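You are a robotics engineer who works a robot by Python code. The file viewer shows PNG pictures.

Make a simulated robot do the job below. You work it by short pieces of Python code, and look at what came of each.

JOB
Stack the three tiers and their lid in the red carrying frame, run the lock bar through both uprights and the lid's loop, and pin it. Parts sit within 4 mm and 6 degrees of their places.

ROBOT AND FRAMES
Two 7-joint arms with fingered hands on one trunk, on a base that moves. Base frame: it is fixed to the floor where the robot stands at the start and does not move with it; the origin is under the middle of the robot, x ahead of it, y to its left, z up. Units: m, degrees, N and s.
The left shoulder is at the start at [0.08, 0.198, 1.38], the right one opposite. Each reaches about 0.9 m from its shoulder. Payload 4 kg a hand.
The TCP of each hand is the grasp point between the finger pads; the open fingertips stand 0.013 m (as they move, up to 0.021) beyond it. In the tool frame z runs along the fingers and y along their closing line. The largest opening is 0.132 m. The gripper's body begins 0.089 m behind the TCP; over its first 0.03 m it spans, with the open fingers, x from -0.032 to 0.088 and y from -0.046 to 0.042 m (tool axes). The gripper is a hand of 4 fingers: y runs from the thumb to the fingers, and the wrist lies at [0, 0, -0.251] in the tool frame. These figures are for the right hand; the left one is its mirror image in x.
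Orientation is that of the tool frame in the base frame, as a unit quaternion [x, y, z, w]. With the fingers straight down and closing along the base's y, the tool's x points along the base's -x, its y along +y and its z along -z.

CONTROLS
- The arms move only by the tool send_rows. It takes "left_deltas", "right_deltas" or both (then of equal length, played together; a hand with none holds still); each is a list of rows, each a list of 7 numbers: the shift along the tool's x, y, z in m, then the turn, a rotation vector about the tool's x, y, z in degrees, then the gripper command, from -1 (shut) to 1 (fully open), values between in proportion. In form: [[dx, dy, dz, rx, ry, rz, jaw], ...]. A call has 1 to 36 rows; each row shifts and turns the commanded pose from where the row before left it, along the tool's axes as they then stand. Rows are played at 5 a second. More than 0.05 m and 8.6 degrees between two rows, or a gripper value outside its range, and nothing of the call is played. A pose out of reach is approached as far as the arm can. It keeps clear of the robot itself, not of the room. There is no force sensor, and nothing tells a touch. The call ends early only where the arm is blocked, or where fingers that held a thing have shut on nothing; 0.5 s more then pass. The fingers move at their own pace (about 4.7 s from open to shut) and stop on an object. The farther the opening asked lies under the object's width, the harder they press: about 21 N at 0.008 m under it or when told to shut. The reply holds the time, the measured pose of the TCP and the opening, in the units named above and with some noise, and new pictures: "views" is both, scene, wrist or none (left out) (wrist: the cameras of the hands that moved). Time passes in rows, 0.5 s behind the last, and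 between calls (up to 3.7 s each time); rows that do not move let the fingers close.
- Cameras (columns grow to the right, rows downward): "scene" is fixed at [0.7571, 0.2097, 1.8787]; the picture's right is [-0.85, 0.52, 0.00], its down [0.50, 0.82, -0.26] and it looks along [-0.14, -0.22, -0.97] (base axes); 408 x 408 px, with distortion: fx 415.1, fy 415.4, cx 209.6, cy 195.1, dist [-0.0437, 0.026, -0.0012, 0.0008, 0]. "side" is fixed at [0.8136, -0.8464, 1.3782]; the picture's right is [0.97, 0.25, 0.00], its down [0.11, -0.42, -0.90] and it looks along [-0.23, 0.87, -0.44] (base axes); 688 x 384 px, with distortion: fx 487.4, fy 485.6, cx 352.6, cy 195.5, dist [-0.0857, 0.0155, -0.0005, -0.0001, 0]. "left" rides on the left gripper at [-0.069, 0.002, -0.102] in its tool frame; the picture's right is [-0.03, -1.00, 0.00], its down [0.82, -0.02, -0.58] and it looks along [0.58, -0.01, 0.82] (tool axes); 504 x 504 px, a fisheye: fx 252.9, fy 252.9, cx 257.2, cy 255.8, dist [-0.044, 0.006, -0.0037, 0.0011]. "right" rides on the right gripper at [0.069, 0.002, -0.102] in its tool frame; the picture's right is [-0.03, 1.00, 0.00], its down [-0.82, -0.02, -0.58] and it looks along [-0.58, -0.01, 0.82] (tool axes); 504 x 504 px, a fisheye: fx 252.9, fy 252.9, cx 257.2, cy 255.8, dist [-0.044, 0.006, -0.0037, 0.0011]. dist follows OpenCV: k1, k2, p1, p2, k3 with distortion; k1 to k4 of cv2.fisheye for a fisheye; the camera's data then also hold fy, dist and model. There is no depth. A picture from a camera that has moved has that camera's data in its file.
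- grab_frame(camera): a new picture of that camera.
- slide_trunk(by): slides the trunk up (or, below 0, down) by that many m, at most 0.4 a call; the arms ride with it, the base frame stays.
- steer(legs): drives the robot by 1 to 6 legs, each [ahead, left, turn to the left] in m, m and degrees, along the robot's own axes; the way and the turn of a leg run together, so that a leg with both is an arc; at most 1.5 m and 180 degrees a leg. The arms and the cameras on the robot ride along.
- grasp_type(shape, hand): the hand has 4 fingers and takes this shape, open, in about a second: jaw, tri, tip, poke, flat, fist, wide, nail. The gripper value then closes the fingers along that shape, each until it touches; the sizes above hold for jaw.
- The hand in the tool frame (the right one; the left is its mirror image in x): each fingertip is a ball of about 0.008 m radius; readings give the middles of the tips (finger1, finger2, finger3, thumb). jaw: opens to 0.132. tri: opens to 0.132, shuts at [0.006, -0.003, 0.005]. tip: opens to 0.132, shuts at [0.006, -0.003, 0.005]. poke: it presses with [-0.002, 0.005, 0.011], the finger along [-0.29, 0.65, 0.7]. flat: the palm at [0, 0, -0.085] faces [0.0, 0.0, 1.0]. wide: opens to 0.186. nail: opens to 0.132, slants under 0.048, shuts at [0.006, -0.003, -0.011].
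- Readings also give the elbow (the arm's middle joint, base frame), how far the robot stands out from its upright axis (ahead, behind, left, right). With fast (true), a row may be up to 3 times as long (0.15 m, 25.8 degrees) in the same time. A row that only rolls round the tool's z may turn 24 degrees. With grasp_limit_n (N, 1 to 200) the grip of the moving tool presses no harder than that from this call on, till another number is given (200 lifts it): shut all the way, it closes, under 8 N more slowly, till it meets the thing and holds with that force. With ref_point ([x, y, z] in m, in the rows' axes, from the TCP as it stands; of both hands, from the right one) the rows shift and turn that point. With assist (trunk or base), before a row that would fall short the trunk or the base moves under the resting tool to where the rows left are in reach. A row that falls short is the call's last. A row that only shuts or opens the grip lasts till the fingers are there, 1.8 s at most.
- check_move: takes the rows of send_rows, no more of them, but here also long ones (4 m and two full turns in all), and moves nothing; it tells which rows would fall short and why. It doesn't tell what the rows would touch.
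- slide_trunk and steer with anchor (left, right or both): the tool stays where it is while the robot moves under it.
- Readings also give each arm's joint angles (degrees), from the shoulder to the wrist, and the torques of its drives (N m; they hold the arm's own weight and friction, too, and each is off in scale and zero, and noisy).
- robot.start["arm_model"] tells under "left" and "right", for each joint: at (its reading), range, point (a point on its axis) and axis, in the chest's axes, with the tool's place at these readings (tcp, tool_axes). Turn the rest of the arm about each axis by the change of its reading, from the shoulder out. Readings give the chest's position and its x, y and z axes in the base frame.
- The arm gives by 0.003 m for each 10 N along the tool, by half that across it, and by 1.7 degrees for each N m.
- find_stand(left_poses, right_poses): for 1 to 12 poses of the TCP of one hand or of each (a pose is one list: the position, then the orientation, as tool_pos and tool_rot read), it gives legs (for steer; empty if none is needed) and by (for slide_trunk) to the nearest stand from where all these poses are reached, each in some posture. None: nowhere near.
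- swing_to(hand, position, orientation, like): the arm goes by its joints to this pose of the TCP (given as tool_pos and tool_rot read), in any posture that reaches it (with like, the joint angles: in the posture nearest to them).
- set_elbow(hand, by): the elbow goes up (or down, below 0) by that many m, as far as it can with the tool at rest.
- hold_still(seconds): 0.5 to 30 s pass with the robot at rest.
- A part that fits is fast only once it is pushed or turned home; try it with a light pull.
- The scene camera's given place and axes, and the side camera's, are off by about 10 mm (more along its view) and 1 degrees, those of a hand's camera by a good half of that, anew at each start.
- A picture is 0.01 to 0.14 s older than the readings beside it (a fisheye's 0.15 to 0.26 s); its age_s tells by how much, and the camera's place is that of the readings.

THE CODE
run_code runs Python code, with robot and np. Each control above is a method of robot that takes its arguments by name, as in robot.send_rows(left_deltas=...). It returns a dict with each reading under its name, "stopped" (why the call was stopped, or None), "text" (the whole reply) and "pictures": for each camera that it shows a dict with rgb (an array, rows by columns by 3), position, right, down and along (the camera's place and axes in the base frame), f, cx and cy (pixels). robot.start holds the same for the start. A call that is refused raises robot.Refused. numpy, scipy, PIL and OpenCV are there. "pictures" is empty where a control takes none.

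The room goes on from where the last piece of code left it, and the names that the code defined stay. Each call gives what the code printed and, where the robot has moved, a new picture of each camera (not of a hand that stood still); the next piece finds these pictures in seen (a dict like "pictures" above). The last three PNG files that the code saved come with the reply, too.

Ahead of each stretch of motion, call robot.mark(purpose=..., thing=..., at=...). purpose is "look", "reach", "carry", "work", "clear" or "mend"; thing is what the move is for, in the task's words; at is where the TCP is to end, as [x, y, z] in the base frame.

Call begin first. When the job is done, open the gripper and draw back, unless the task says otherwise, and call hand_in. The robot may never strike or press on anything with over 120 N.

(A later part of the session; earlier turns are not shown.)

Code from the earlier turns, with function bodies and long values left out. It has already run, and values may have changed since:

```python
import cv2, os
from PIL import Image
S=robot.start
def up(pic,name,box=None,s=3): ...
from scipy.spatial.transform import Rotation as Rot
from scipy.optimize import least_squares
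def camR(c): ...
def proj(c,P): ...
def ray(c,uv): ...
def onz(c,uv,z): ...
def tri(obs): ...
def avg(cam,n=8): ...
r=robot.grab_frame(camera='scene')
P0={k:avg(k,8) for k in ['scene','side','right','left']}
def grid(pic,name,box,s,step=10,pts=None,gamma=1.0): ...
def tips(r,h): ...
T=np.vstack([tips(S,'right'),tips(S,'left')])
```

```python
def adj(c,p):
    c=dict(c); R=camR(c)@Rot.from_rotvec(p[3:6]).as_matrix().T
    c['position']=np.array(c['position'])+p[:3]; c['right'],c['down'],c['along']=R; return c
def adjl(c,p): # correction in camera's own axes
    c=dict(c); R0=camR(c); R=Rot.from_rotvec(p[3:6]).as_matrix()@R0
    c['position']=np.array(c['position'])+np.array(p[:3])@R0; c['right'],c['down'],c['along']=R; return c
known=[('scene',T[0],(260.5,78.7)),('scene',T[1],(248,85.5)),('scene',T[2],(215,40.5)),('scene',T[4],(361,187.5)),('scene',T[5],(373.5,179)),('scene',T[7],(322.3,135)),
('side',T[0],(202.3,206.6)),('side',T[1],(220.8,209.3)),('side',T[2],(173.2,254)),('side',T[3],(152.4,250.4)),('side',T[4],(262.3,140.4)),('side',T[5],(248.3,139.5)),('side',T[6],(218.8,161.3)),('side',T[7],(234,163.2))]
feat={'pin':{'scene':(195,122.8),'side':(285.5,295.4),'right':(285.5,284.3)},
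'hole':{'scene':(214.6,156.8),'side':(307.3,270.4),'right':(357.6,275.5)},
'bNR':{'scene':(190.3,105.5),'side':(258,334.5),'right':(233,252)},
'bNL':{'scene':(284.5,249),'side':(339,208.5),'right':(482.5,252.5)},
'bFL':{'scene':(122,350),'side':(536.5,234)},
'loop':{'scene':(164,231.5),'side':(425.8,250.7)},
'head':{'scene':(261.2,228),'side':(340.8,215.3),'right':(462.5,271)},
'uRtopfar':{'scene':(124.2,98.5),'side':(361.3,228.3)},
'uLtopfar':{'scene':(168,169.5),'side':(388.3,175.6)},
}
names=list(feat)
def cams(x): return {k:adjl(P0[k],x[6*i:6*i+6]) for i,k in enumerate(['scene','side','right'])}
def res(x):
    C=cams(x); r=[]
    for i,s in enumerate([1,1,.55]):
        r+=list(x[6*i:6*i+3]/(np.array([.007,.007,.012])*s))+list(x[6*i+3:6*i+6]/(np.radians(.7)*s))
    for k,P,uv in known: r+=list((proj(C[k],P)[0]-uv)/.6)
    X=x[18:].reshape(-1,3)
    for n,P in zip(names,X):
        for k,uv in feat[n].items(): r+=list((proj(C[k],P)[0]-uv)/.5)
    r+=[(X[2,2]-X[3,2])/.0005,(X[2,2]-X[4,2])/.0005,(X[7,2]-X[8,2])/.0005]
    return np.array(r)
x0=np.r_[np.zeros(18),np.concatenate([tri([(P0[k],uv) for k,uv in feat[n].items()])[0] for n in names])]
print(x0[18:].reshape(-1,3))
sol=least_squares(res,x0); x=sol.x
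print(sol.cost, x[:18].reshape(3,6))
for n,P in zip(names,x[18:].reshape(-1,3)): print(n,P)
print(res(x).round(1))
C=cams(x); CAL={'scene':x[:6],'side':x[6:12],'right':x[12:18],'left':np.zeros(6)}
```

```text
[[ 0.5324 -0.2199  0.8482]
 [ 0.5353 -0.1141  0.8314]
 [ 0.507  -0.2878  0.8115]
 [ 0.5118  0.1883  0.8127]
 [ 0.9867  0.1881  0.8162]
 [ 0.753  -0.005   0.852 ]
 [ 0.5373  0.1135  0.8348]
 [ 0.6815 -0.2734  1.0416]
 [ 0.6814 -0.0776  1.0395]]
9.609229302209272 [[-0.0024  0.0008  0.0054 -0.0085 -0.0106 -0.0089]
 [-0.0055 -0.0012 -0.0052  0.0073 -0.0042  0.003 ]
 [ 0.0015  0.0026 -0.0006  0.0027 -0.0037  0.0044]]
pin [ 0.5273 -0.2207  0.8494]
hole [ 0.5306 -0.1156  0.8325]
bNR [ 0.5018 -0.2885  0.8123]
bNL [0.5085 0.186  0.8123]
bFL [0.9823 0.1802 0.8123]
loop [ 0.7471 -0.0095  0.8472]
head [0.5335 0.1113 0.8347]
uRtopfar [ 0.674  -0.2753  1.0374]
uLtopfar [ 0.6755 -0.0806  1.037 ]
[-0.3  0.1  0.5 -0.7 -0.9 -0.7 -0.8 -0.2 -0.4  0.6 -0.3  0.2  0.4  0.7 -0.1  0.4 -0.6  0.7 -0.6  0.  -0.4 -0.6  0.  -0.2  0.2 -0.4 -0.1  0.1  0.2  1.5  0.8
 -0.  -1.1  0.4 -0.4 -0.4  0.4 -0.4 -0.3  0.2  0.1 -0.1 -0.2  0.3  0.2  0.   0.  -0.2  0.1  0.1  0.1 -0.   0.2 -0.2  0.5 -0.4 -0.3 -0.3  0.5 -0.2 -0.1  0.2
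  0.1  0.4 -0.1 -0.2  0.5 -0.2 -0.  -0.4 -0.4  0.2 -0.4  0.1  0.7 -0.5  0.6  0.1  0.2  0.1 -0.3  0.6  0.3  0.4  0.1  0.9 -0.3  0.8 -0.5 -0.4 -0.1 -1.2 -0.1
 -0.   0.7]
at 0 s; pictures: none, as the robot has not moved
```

```python
from scipy.ndimage import map_coordinates, gaussian_filter
def circ(c,r,n=72,a0=0,a1=360):
    a=np.radians(np.linspace(a0,a1,n,endpoint=False)); return np.array(c)+r*np.stack([np.cos(a),np.sin(a),0*a],1)
def redness(im):
    im=im.astype(float); return np.clip((im[...,0]-1.45*im[...,1])/(im.sum(2)+30),0,None)
def ridge(c,cen,r,w=3.5,n=72,thr=.04):
    Rm=redness(c['rgb']); uv=proj(c,circ(cen,r,n)); t=np.roll(uv,-1,0)-np.roll(uv,1,0); t/=np.linalg.norm(t,axis=1)[:,None]
    nr=np.stack([t[:,1],-t[:,0]],1); s=np.linspace(-w,w,29); out=[]
    for p,q in zip(uv,nr):
        L=p+s[:,None]*q; v=map_coordinates(Rm,[L[:,1],L[:,0]],order=1)
        if v.max()>thr and v[0]<.35*v.max() and v[-1]<.35*v.max():
            v=np.clip(v-.35*v.max(),0,None); out.append(p+q*(v@s)/v.sum())
    return np.array(out).reshape(-1,2)
def cdist(c,cen,r,pts):
    uv=proj(c,circ(cen,r,360)); t=np.roll(uv,-1,0)-np.roll(uv,1,0); t/=np.linalg.norm(t,axis=1)[:,None]
    i=np.argmin(((pts[:,None]-uv[None])**2).sum(2),1); d=pts-uv[i]
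    return d[:,0]*t[i,1]-d[:,1]*t[i,0]
def fitc(cs,p0,it=3,w=3.5):
    p=np.array(p0,float)
    for _ in range(it):
        O=[ridge(c,p[:3],p[3],w) for c in cs]
        s=least_squares(lambda p:np.concatenate([cdist(c,p[:3],p[3],o) for c,o in zip(cs,O) if len(o)]),p,loss='soft_l1',f_scale=.3,x_scale=.001); p=s.x
    return p,[len(o) for o in O],np.std(s.fun),O
ini={'big':((133.8,293.5),(495.8,231.5),.078),'mid':((94.3,225.5),(497.5,285),.066),'small':((225,245.5),(384,213.5),.056),'lid':((165,233.7),(425.5,261),.056)}
fit={}
for k,(a,b,r) in ini.items():
    P,e=tri([(C['scene'],a),(C['side'],b)])
    p,n,sd,O=fitc([C['scene'],C['side']]+([C['right']] if k=='mid' else []),np.r_[P,r]); fit[k]=p; print(k,P,p,n,sd)
for k in ['big','mid','small']:
    p=fit[k]
    for r in [1]:
        pts={'big':[(454,247),(460,256),(470,262.5),(520,267),(528,262.5)],'mid':[(453.5,301),(460,312.5),(470,320.5),(480,325.3),(490,328),(500,329.3),(510,329),(520,326.8),(530,321)],'small':[(390,243.3),(400,241),(408,237),(365,237.5)]}[k]
        Q=onz(C['side'],pts,.816); print(k,'bottom r',np.hypot(*(Q[:,:2]-p[:2]).T))
# tray
tp={'scene':[(129.7,165),(195.3,164),(163,133.8),(161,196.3),(140,142.7),(186,142.5),(140,188.3)],'side':[(316,302),(413.3,303),(370,273.3),(400,282),(330,282)],'right':[(257.5,332),(357,322),(300,359),(330,354),(270,352)]}
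s=least_squares(lambda p:np.concatenate([cdist(C[k],p[:3],p[3],np.array(v,float)) for k,v in tp.items()]),[.655,-.18,.825,.088],x_scale=.001); print('tray',s.x,s.fun.round(1)); fit['tray']=s.x
for nm,o in {'slotR':[('side',(349.3,260))],'slotL':[('side',(378.2,202.7))]}.items():
    d=ray(C['side'],o[0][1])[0]
    for y in ([-.286,-.284] if nm=='slotR' else [-.092,-.09]):
        print(nm,C['side']['position']+d*(y-C['side']['position'][1])/d[1])
print('uR bottom',onz(C['side'],[(340,343.5),(359,346.7)],.8123))
print('uL bottom',onz(C['scene'],[(177,200),(187.3,194)],.8123))
print('u bottoms right cam',onz(C['right'],[(247.7,322.7),(253.5,322.7),(357,317.5),(362,317.5)],.8123))
pts=lambda c:np.vstack([proj(c,circ(p[:3],p[3])) for p in fit.values()])
grid(C['scene'],'a.png',(55,120,270,340),5,step=0,pts=pts(C['scene']));grid(C['side'],'b.png',(300,190,560,350),5,step=0,pts=pts(C['side']));
```

```text
big [0.8846 0.0844 0.8594] [0.8828 0.086  0.8573 0.0722] [43, 71] 0.3048061442850481
mid [ 0.8869 -0.1111  0.8605] [ 0.8869 -0.109   0.8612  0.0635] [71, 45, 51] 0.5541574583754525
small [0.6382 0.1024 0.8595] [0.6395 0.1039 0.8575 0.0529] [72, 48] 0.45886649142967584
lid [ 0.7481 -0.0085  0.8218] [ 0.7476 -0.009   0.8228  0.0561] [47, 64] 0.4783833832833662
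big bottom r [0.0838 0.0832 0.0823 0.0814 0.082 ]
mid bottom r [0.0745 0.0719 0.0706 0.0698 0.0687 0.0682 0.068  0.0683 0.0694]
small bottom r [0.0589 0.058  0.0601 0.0565]
tray [ 0.6595 -0.1721  0.8292  0.0872] [-0.  -0.1 -0.1 -0.5 -0.2 -0.2 -0.3 -0.5  1.1  1.3  0.5  1.   0.2 -0.4 -0.5 -2.3  0.3]
slotR [ 0.6597 -0.286   0.9891]
slotR [ 0.6591 -0.284   0.9877]
slotL [ 0.6614 -0.092   0.9862]
slotL [ 0.661  -0.09    0.9852]
uR bottom [[ 0.6406 -0.2727  0.8123]
 [ 0.6725 -0.2719  0.8123]]
uL bottom [[ 0.6758 -0.0714  0.8123]
 [ 0.6442 -0.0711  0.8123]]
u bottoms right cam [[ 0.648  -0.2753  0.8123]
 [ 0.6481 -0.2654  0.8123]
 [ 0.6482 -0.0791  0.8123]
 [ 0.6496 -0.0685  0.8123]]
at 0 s; pictures: a.png, b.png
```

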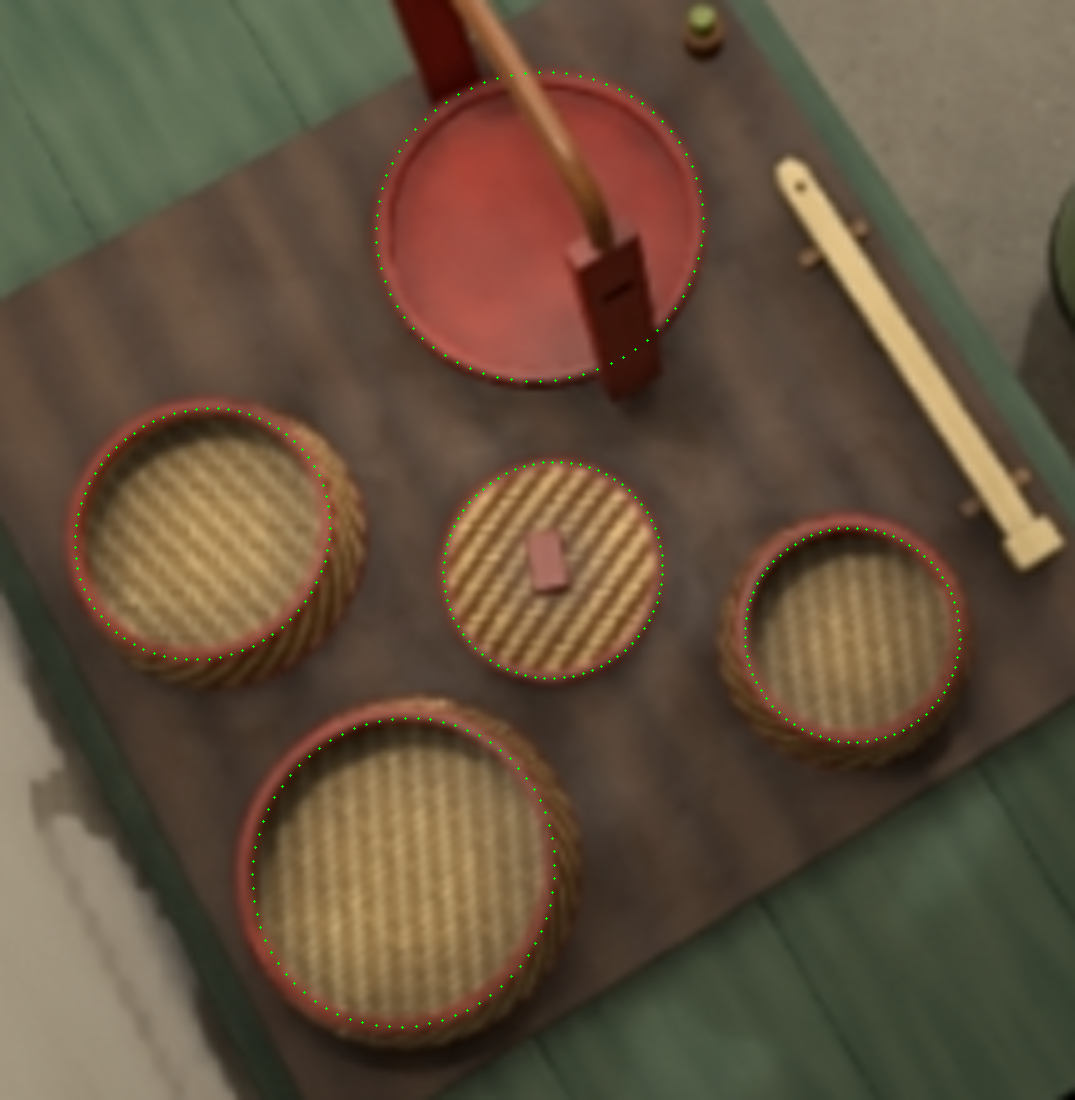

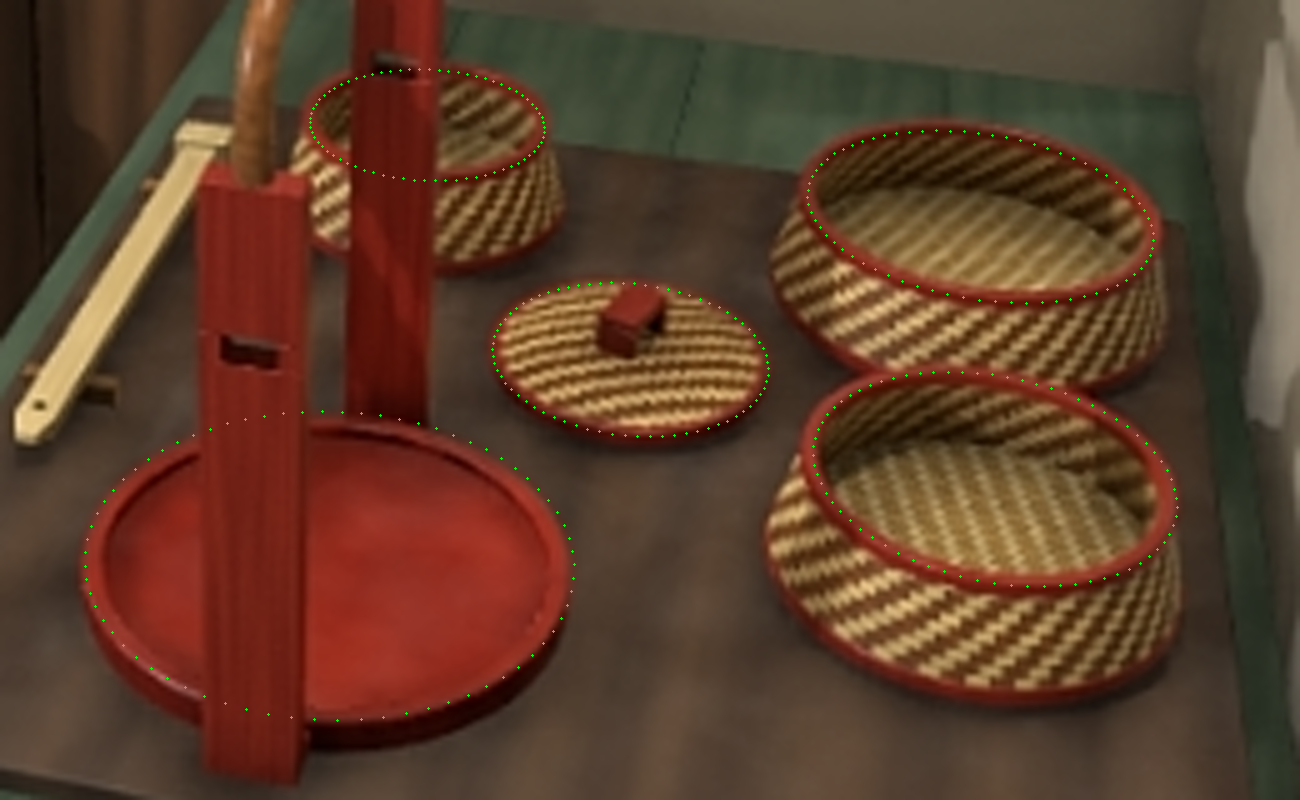

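```python
def onplane(c,uv,ax,val):
    D=ray(c,uv); t=(val-c['position'][ax])/D[:,ax]; return c['position']+D*t[:,None]
tp=np.array(S['right_tool_pos'])
print('f3',onplane(C['side'],[(179,186),(173.5,217),(172.7,240),(173.2,254)],0,.3978)-tp)
print('f2',onplane(C['side'],[(203,171),(213,188),(218.5,202),(220.8,209.3)],0,.3978)-tp)
print('f2 scene',onplane(C['scene'],[(241,50),(246.5,68.5),(247.7,80),(248,85.5)],0,.3978)-tp)
print('handle',onplane(C['side'],[(350,222),(350.5,200),(354,185),(365,167),(376,152),(380.5,155),(380,172)],0,.6595))
print('handle scene',onplane(C['scene'],[(129,89),(150,123),(170,155)],0,.6595))
# base plate, floor, walls
print('base plate',tri([(C['scene'],(327,209)),(C['right'],(371,69)),(P0['left'],(243,169))]))
print('green',tri([(C['scene'],(289.7,158)),(C['right'],(297,58)),(P0['left'],(311,170))]))
grid(P0['right'],'a.png',(0,0,504,504),2,step=50,gamma=.6)
grid(P0['left'],'b.png',(0,0,504,504),2,step=50,gamma=.6)
grid(P0['side'],'c.png',(0,0,688,384),2,step=50,gamma=.6);
```

```text
f3 [[ 0.0178 -0.0314  0.088 ]
 [ 0.0178 -0.057   0.0488]
 [ 0.0178 -0.0686  0.0158]
 [ 0.0178 -0.0736 -0.0059]]
f2 [[ 0.0178  0.0373  0.0837]
 [ 0.0178  0.06    0.0429]
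 [ 0.0178  0.0714  0.0106]
 [ 0.0178  0.0757 -0.006 ]]
f2 scene [[ 0.0178  0.0312  0.0835]
 [ 0.0178  0.0595  0.0475]
 [ 0.0178  0.0705  0.0133]
 [ 0.0178  0.075  -0.0052]]
handle [[ 0.6595 -0.282   1.0497]
 [ 0.6595 -0.2796  1.0828]
 [ 0.6595 -0.2608  1.0969]
 [ 0.6595 -0.1944  1.0969]
 [ 0.6595 -0.1147  1.0913]
 [ 0.6595 -0.0748  1.0708]
 [ 0.6595 -0.0745  1.0384]]
handle scene [[ 0.6595 -0.2606  1.0893]
 [ 0.6595 -0.1734  1.0796]
 [ 0.6595 -0.0922  1.0737]]
base plate (array([0.1425, 0.1349, 0.2503]), [array([-0.8,  1. ]), array([ 1.1, -1.5]), array([ 1.3, -0.6])])
green (array([ 0.1377, -0.1175,  0.2213]), [array([0.3, 3.8]), array([ 0.8, -1.5]), array([4.5, 0.8])])
at 0 s; pictures: a.png, b.png, c.png
```

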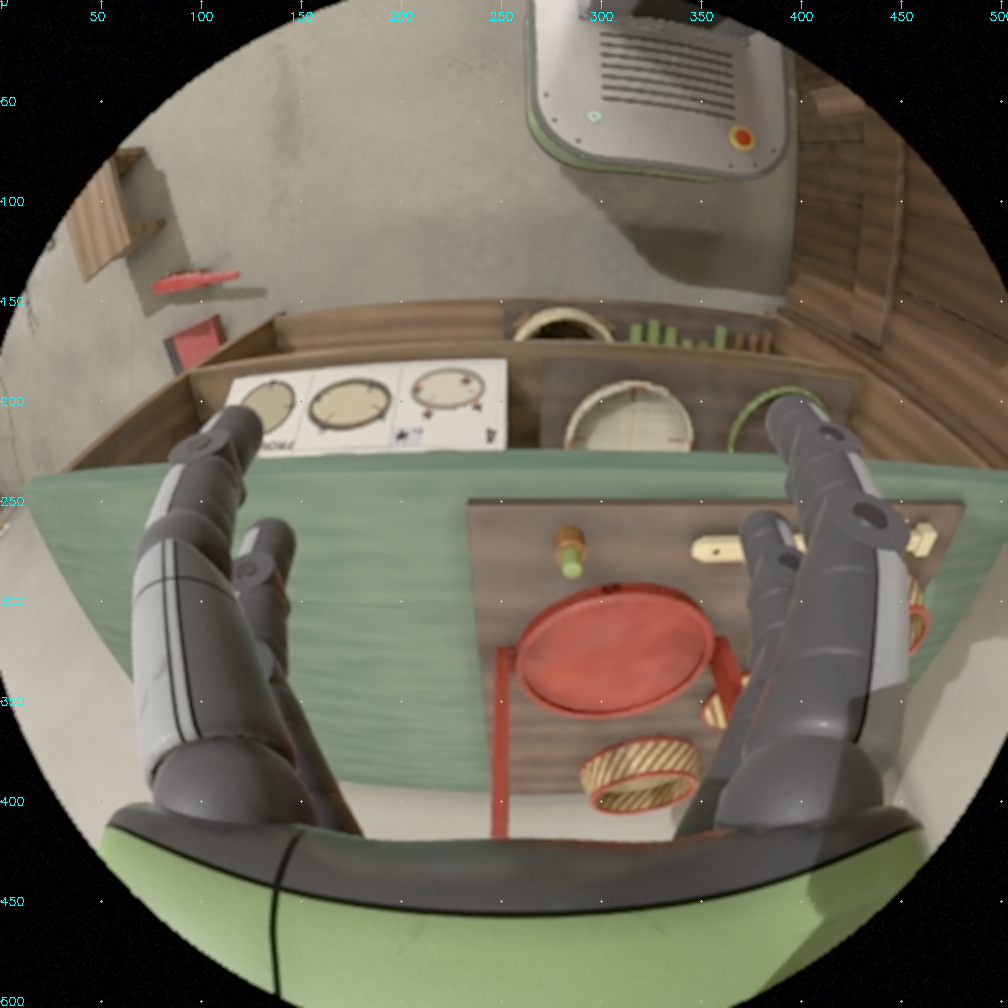

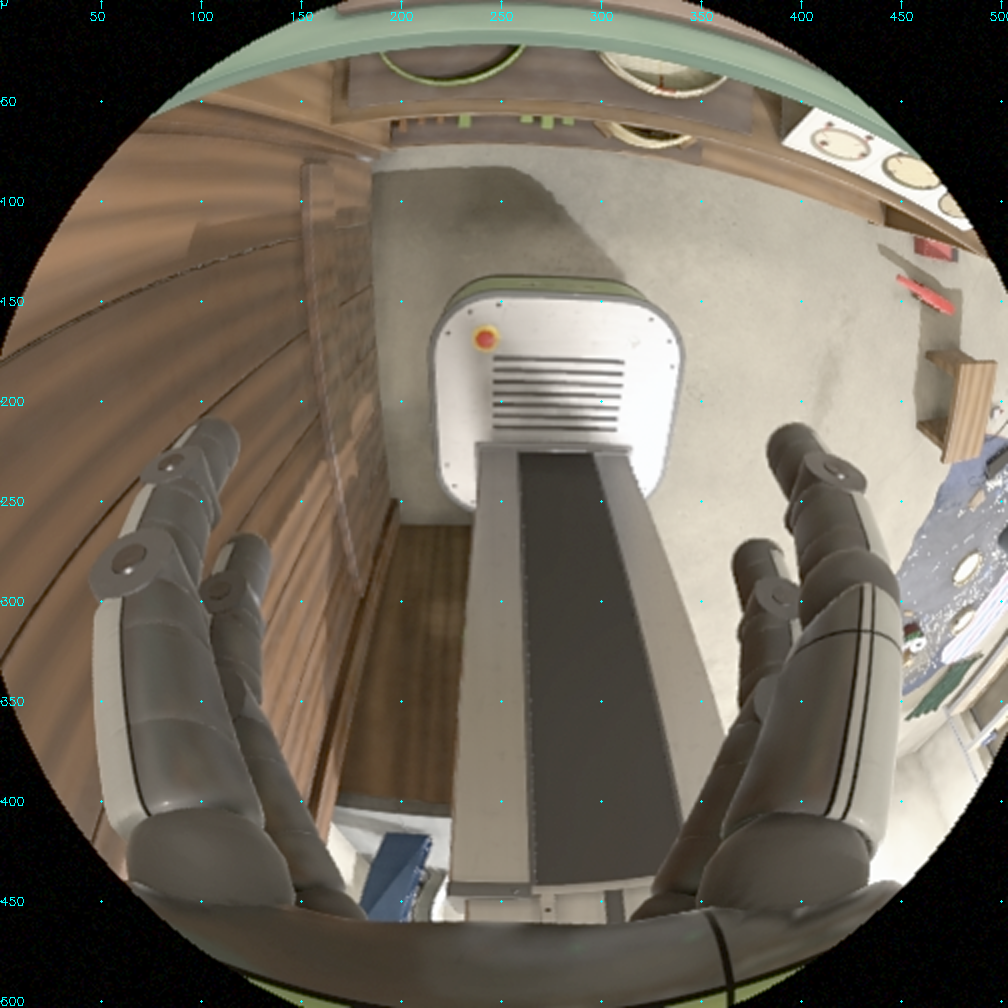

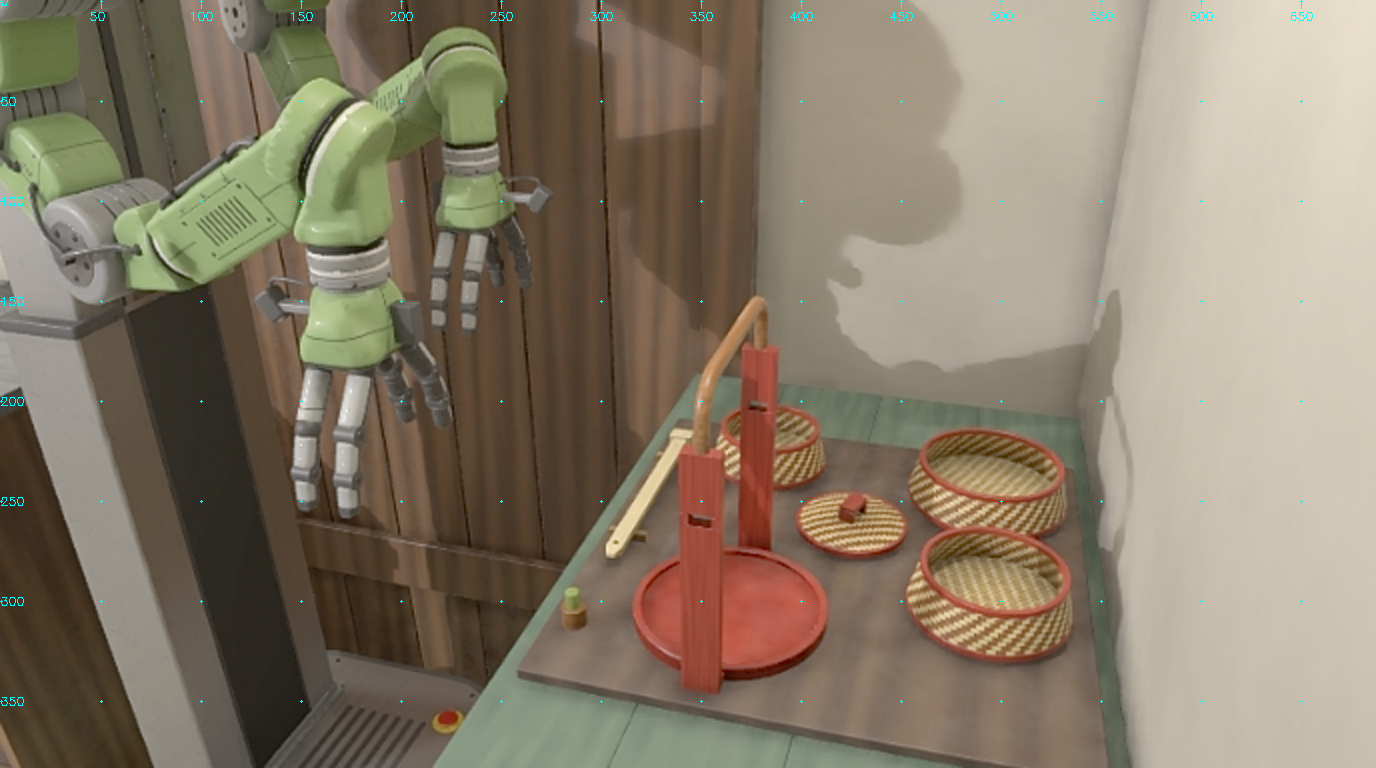

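```python
print('base outline L',onz(P0['left'],[(280,146),(240,145),(215,175),(216,220),(340,180),(337,220),(222,155),(333,158)],.235))
print('base skirt L',onz(P0['left'],[(280,137)],.06),onz(P0['left'],[(280,137)],.2))
print('base outline scene',onz(C['scene'],[(272,165),(300,205),(265,170)],.235))
print('wall floor L',onz(P0['left'],[(185,85),(188,150),(196,240)],0))
print('wall floor R',onz(C['right'],[(397,30),(398,100),(393,145)],0))
print('table foot R',onz(C['right'],[(140,156),(250,149),(380,157)],0), onz(C['right'],[(140,156),(250,149),(380,157)],0.1))
print('table foot L',onz(P0['left'],[(200,73),(300,75),(400,97)],0),onz(P0['left'],[(200,73),(300,75),(400,97)],0.1))
print('table edge',onz(C['scene'],[(182,81),(257,195),(327,299)],.803))
print('table far',onz(C['side'],[(348,187),(539,209),(563,380)],.803))
AM=S['arm_model']
def fk(h,q):
    m=AM[h]; R=np.eye(3); t=np.zeros(3); pts=[]; axs=[]
    for i in range(7):
        p=R@np.array(m['point'][i])+t; a=R@np.array(m['axis'][i]); a/=np.linalg.norm(a); pts.append(p); axs.append(a)
        Q=Rot.from_rotvec(a*np.radians(q[i]-m['at'][i])).as_matrix(); R=Q@R; t=Q@(t-p)+p
    return R@np.array(m['tcp'])+t, R@np.array(m['tool_axes']).T, np.array(pts), np.array(axs)
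def ik(h,p,R,chest,q0=None,cR=np.eye(3)):
    m=AM[h]; q0=np.array(m['at'] if q0 is None else q0,float); lo,hi=np.array(m['range']).T
    pc=cR.T@(np.array(p)-chest); Rc=cR.T@R
    def f(q):
        a,b,_,_=fk(h,q); return np.r_[(a-pc)*1000,np.degrees(Rot.from_matrix(b@Rc.T).as_rotvec())*3,(q-q0)*.003]
    s=least_squares(f,np.clip(q0,lo+2.1,hi-2.1),bounds=(lo+2,hi-2)); return s.x,np.linalg.norm(s.fun[:6])
RD=np.diag([-1.,1,-1])
def Rz(a): return Rot.from_euler('z',a,degrees=True).as_matrix()
def Ry(a): return Rot.from_euler('y',a,degrees=True).as_matrix()
def Rx(a): return Rot.from_euler('x',a,degrees=True).as_matrix()
def Q(R): return Rot.from_matrix(R).as_quat().round(5).tolist()
tests={'big':([.808,.085,.84],Rz(90)@RD),'big9':([.808,.085,.84],Ry(9)@Rz(90)@RD),'mid':([.829,-.079,.84],Rz(62)@RD),'mid9':([.829,-.079,.84],Rz(-28)@Ry(9)@Rz(90)@RD),
'via':([.48,0.03,.93],Rz(90)@RD),'via2':([.48,-.172,.96],Rz(90)@RD),'pl1':([.585,-.172,.85],Rz(90)@RD),'pl3':([.605,-.172,.96],Rz(90)@RD),'small':([.585,.103,.84],Rz(90)@RD),
'lidpl':([.659,-.172,1.0],Ry(-45)@Rz(180)@RD),'bar':([.533,.07,.83],Rz(90)@RD),'bar1':([.659,.15,.985],Rz(90)@RD),'bar2':([.659,-.03,.985],Rz(90)@RD)}
for ch in ([.2,0,1.38],[.2,0,1.28],[.2,0,1.22]):
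    print(ch)
    for k,(p,R) in tests.items():
        q,e=ik('left',p,R,np.array(ch),[-25,-20,50,60,117,120,-30]); print('  ',k,q.round(0),round(e,1))
print(robot.find_stand(left_poses=[list(p)+Q(R) for k,(p,R) in tests.items() if k in('big','mid','pl1','pl3','small')])['text'])
```

```text
base outline L [[ 0.2231  0.0168  0.235 ]
 [ 0.2228  0.1509  0.235 ]
 [ 0.1138  0.2389  0.235 ]
 [-0.0667  0.2435  0.235 ]
 [ 0.1152 -0.2105  0.235 ]
 [-0.0503 -0.2263  0.235 ]
 [ 0.1873  0.2123  0.235 ]
 [ 0.1957 -0.1726  0.235 ]]
base skirt L [[0.2308 0.0024 0.06  ]] [[0.2503 0.0152 0.2   ]]
base outline scene [[ 0.2155 -0.1432  0.235 ]
 [ 0.2157  0.0602  0.235 ]
 [ 0.2528 -0.1404  0.235 ]]
wall floor L [[ 0.4686  0.4009  0.    ]
 [ 0.1654  0.3964  0.    ]
 [-0.3047  0.3967  0.    ]]
wall floor R [[-0.1617  0.3925  0.    ]
 [ 0.2249  0.3924  0.    ]
 [ 0.4563  0.3855  0.    ]]
table foot R [[ 0.5046 -0.8007  0.    ]
 [ 0.5219 -0.2869  0.    ]
 [ 0.5266  0.3206  0.    ]] [[ 0.487  -0.7504  0.1   ]
 [ 0.5027 -0.2838  0.1   ]
 [ 0.5069  0.2679  0.1   ]]
table foot L [[ 0.5182  0.3362  0.    ]
 [ 0.5121 -0.0741  0.    ]
 [ 0.5078 -0.5512  0.    ]] [[ 0.505   0.3141  0.1   ]
 [ 0.4994 -0.0584  0.1   ]
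 [ 0.4955 -0.4917  0.1   ]]
table edge [[ 0.4799 -0.3729  0.803 ]
 [ 0.4862  0.0276  0.803 ]
 [ 0.4872  0.3475  0.803 ]]
table far [[ 0.4919  0.3326  0.803 ]
 [ 1.002   0.3322  0.803 ]
 [ 0.9937 -0.2575  0.803 ]]
[0.2, 0, 1.38]
   big [-12.  32.  19.  33. 149. 101. -19.] 0.0
   big9 [-11.  63. -12.  19. 154.  94. -17.] 1.2
   mid [-27.  64. -12.  19. 158.  77. -23.] 20.5
   mid9 [-27.  64. -12.  19. 156.  82. -25.] 41.7
   via [-40. -45.  61.  94. 124. 142. -16.] 0.0
   via2 [-61.  -8.  57.  64. 121. 147.   2.] 0.0
   pl1 [-50.  10.  34.  49. 142. 114.  13.] 0.0
   pl3 [-49.  11.  46.  51. 128. 137.  -3.] 0.0
   small [-17. -29.  50.  76. 139. 120. -23.] 0.0
   lidpl [-61.   0.  35.  78. 108. 106. 111.] 0.0
   bar [-27. -35.  48.  82. 140. 118. -13.] 0.0
   bar1 [ -7. -25.  79.  58. 122. 145. -51.] 0.0
   bar2 [-31.  -6.  64.  53. 122. 146. -27.] 0.0
[0.2, 0, 1.28]
   big [-12.  25.  36.  39. 137. 124. -31.] 0.0
   big9 [-11.  39.  24.  29. 136. 127. -34.] 0.0
   mid [-27.  64.  -2.  21. 149. 101. -32.] 0.0
   mid9 [-27.  73. -12.  19. 149. 100. -32.] 20.4
   via [-40. -61.  93.  85. 110. 160. -30.] 0.0
   via2 [-61. -13.  86.  44. 108. 161. -10.] 0.0
   pl1 [-50.   7.  47.  53. 128. 137.  -1.] 0.0
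   pl3 [-49.  10.  66.  39. 114. 155. -18.] 0.0
   small [-17. -37.  69.  77. 125. 141. -38.] 0.0
   lidpl [-61.   4.  42.  82.  98. 123.  92.] 0.0
   bar [-27. -42.  65.  87. 126. 141. -28.] 0.0
   bar1 [ -7. -27.  93.  56. 108. 162. -65.] 17.2
   bar2 [-31.  -6.  90.  32. 112. 158. -37.] 0.0
[0.2, 0, 1.22]
   big [-12.  24.  45.  38. 129. 135. -39.] 0.0
   big9 [-11.  37.  35.  28. 128. 140. -42.] 0.0
   mid [-27.  56.  14.  25. 141. 116. -40.] 0.0
   mid9 [-27.  78. -12.  19. 144. 111. -37.] 12.1
   via [-40. -64.  93.  96. 108. 162. -33.] 27.9
   via2 [-61. -13.  93.  43. 108. 162. -11.] 23.2
   pl1 [-50.   6.  58.  49. 119. 149. -11.] 0.0
   pl3 [-49.  14.  80.  24. 109. 161. -23.] 0.0
   small [-17. -44.  87.  70. 118. 150. -45.] 0.0
   lidpl [-61.   8.  46.  81.  91. 134.  80.] 0.0
   bar [-27. -50.  83.  82. 117. 151. -36.] 0.0
   bar1 [ -7. -30.  93.  68. 108. 162. -65.] 49.1
   bar2 [-31.   0.  93.  27. 108. 162. -41.] 24.0
legs: [[0.15, 0.0, 0.0], [0.0, 0.0, -30.0]]
by: -0.1
at 0 s; pictures: scene, side
```

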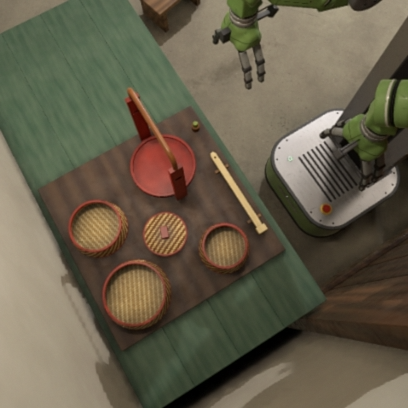

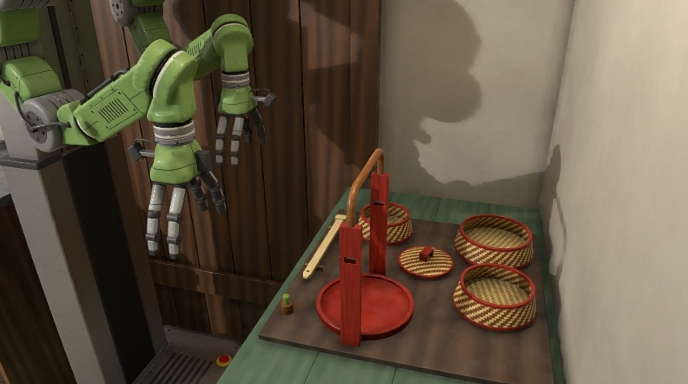

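```python
from scipy.spatial.transform import Slerp
from scipy.ndimage import gaussian_filter1d
CMD={h:[np.array(S[h+'_tool_pos']),Rot.from_quat(S[h+'_tool_rot']).as_matrix(),1.0] for h in('left','right')}
LAST=S
def jw(w,full=.132): return float(np.clip(2*w/full-1,-1,1))
def dense(h,wps,v,w,sm,st=None):
    st=st or CMD[h]
    P=[st[0]];Rs=[st[1]];J=[st[2]]
    for wp in wps:
        P.append(np.array(wp[0],float) if wp[0] is not None else P[-1]); Rs.append(wp[1] if len(wp)>1 and wp[1] is not None else Rs[-1]); J.append(wp[2] if len(wp)>2 and wp[2] is not None else J[-1])
    t=[0]
    for i in range(1,len(P)):
        vv=wps[i-1][3] if len(wps[i-1])>3 else v
        t.append(t[-1]+max(np.linalg.norm(P[i]-P[i-1])/vv,np.degrees(Rot.from_matrix(Rs[i]@Rs[i-1].T).magnitude())/w,1e-3))
    return np.array(t),np.array(P),Rs,np.array(J)
def plan(h,wps,v=.03,w=6.5,sm=1.0,n=None,st=None):
    t,P,Rs,J=dense(h,wps,v,w,sm,st); Tt=t[-1]+2*sm; n=n or max(1,int(np.ceil(Tt)))
    sl=Slerp(t,Rot.from_matrix(np.array(Rs))); out=[]
    for k in range(1,n+1):
        tt=np.clip(k/n*Tt-sm+np.linspace(-sm,sm,21),0,t[-1])   # box filter: eases in/out and rounds corners
        out.append((np.array([np.interp(tt,t,P[:,i]).mean() for i in range(3)]),sl(tt).mean().as_matrix(),float(J[min(len(J)-1,max(1,np.searchsorted(t,tt[10]-1e-9)))])))
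    return out
def torows(h,poses):
    p,R,_=CMD[h]; rows=[]
    for p2,R2,j in poses:
        rows.append([*map(float,R.T@(p2-p)),*map(float,np.degrees(Rot.from_matrix(R.T@R2).as_rotvec())),j]); p,R=p2,R2
    return rows
def show(r,hs=('left','right')):
    print('t',r['time_s'],'stopped',r['stopped'],'chest',r['chest position'],'out',r['stands out'])
    for h in hs:
        R=Rot.from_quat(r[h+'_tool_rot']).as_matrix()
        print(h,r[h+'_tool_pos'],'err mm',((np.array(r[h+'_tool_pos'])-CMD[h][0])*1000).round(1),'deg',np.degrees(Rot.from_matrix(R@CMD[h][1].T).as_rotvec()).round(2),'open',r[h+'_opening'],'q',r[h+'_joint angles'])
        print('   tq',r[h+'_joint torques'],'tips',r[h+'_fingertips'])
def sync(r,hs=('left','right')):
    for h in hs: CMD[h][0]=np.array(r[h+'_tool_pos']); CMD[h][1]=Rot.from_quat(r[h+'_tool_rot']).as_matrix()
def go(left=None,right=None,**kw):
    global LAST
    pl={h:p for h,p in(('left',left),('right',right)) if p}
    n=max(len(p) for p in pl.values())
    pl={h:p+[p[-1]]*(n-len(p)) for h,p in pl.items()}
    for a in range(0,n,36):
        r=robot.send_rows(**{h+'_deltas':torows(h,p[a:a+36]) for h,p in pl.items()},**kw); LAST=r
        for h,p in pl.items(): CMD[h]=list(p[a:a+36][-1])
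        if r['stopped']: print(r['text']); break
    show(r,pl.keys())
    if r['stopped']: sync(r,pl.keys())
    return r
def chk(h,poses):
    print(len(poses),'rows:',robot.check_move(**{h+'_deltas':torows(h,poses if len(poses)<=36 else poses[::-1][::2][::-1])})['text'])
Rpark=Rz(70)@Ry(-12)@RD
pr=plan('right',[([.30,-.44,1.0],Rpark,1)],n=16)
pl=plan('left',[([.47,.115,1.0],Rz(90)@RD,jw(.03))],n=16)
chk('right',pr);chk('left',pl)
print(ik('right',pr[-1][0],Rpark,np.array([0,0,1.38])))
```

```text
16 rows: right hand would fall short: row 10, 11, 12, 13, 14, 15, 16 (row 10: the arm would meet the robot's body; short by 0.014 m and 5.0 degrees; another posture of the arm reaches the last pose; with assist the robot looks for a place from which the rows are in reach)
right fingertips at the last pose, as now bent (base frame): [[0.224, -0.431, 0.991], [0.236, -0.398, 0.999], [0.375, -0.448, 0.999], [0.363, -0.481, 0.991]]
16 rows: every row is in reach
left fingertips at the last pose, as now bent (base frame): [[0.396, 0.133, 0.996], [0.396, 0.097, 0.996], [0.544, 0.097, 0.996], [0.544, 0.133, 0.996]]
(array([ 55.1574, -37.9078,  93.    ,  53.759 , 124.6382, 155.1025, -97.2456]), np.float64(0.0007806583212657302))
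at 0 s; pictures: scene, side
```

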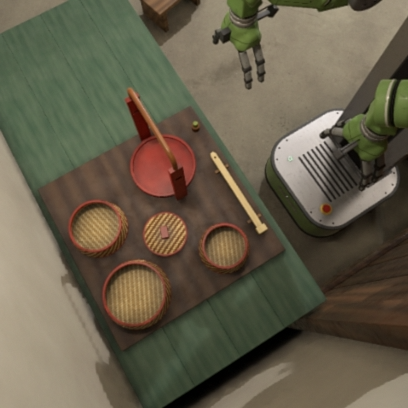

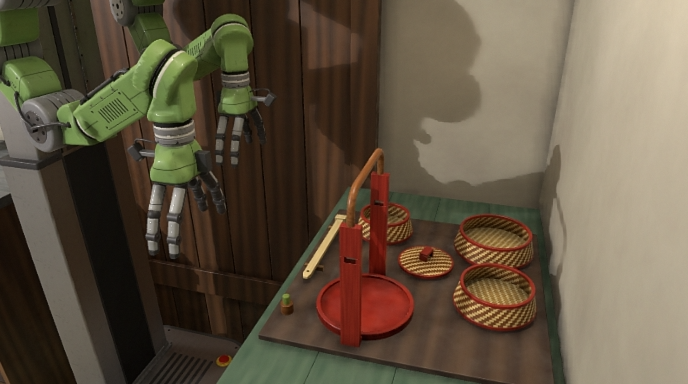

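```python
for p,R in [([.36,-.42,.99],Rz(55)@Ry(-12)@RD),([.35,-.44,.99],Rz(60)@Ry(-8)@RD),([.38,-.44,.99],Rz(65)@Ry(-10)@RD),([.36,-.46,.99],Rz(65)@Ry(-5)@RD)]:
    print(p); chk('right',plan('right',[(p,R,1)],n=16))
```

```text
[0.36, -0.42, 0.99]
16 rows: every row is in reach
right fingertips at the last pose, as now bent (base frame): [[0.289, -0.392, 0.981], [0.309, -0.363, 0.989], [0.431, -0.448, 0.989], [0.411, -0.477, 0.981]]
[0.35, -0.44, 0.99]
16 rows: every row is in reach
right fingertips at the last pose, as now bent (base frame): [[0.277, -0.418, 0.982], [0.294, -0.388, 0.987], [0.423, -0.462, 0.987], [0.405, -0.492, 0.982]]
[0.38, -0.44, 0.99]
16 rows: every row is in reach
right fingertips at the last pose, as now bent (base frame): [[0.305, -0.425, 0.981], [0.32, -0.392, 0.988], [0.454, -0.455, 0.988], [0.439, -0.487, 0.981]]
[0.36, -0.46, 0.99]
16 rows: every row is in reach
right fingertips at the last pose, as now bent (base frame): [[0.285, -0.445, 0.983], [0.3, -0.413, 0.986], [0.434, -0.475, 0.986], [0.419, -0.508, 0.983]]
at 0 s; pictures: scene, side
```

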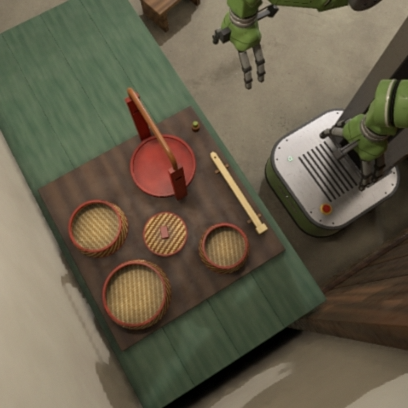

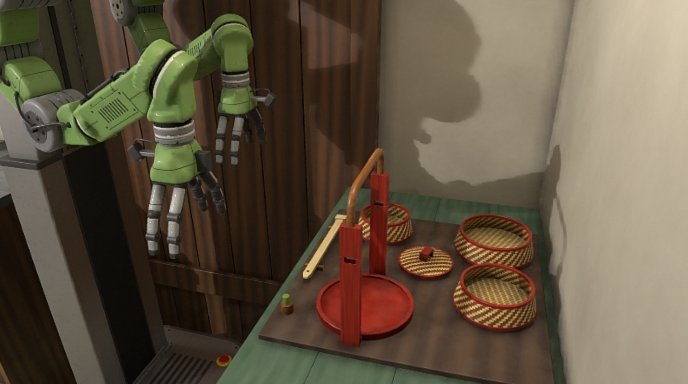

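```python
Rpark=Rz(55)@Ry(-12)@RD
robot.mark(purpose='reach',thing='largest tier',at=[.81,.085,.84])
r=go(left=pl,right=plan('right',[([.36,-.42,.99],Rpark,1)],n=16))
SN={0:(S,P0)}
def snap(k,cs=('scene','side','left','right'),n=6):
    SN[k]=(LAST,{c:avg(c,n) for c in cs}); return {c:adjl(p,CAL[c]) for c,p in SN[k][1].items()}
C1=snap(1)
T1=np.vstack([tips(r,'right'),tips(r,'left')])
grid(C1['side'],'a.png',(110,90,370,310),5,pts=proj(C1['side'],T1),gamma=.6)
grid(C1['left'],'b.png',(0,0,504,504),2,step=50,pts=proj(C1['left'],T1[4:]),gamma=.6)
grid(C1['right'],'c.png',(130,200,400,430),5,gamma=.7);
```

```text
t 4.4 stopped None chest [0.0026, -0.0007, 1.3835] out [0.532, 0.275, 0.277, 0.523]
left [0.4695, 0.1147, 1.0006] err mm [-0.5 -0.3  0.6] deg [0.   0.   0.08] open 0.0296 q [-12.0, -14.0, 63.9, 68.5, 104.7, 165.0, -63.2]
   tq [-0.11, 7.57, 15.57, 8.85, 0.03, -0.03, 0.05] tips [[-0.0176, 0.0231, 0.005], [0.0182, 0.0227, 0.005], [0.0179, -0.0234, 0.0052], [-0.0186, -0.0232, 0.0059]]
right [0.3601, -0.4203, 0.9889] err mm [ 0.1 -0.3 -1.1] deg [ 0.09  0.01 -0.01] open 0.1318 q [46.9, -32.2, 83.8, 58.6, 133.6, 146.7, -66.3]
   tq [-0.11, 5.68, 14.16, 4.68, 0.12, 0.17, -0.06] tips [[0.0175, 0.0751, 0.0051], [-0.0177, 0.0737, 0.0054], [-0.0178, -0.0741, 0.0052], [0.0177, -0.0742, 0.0049]]
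at 4 s; pictures: scene, right, left, side, a.png, b.png, c.png
```

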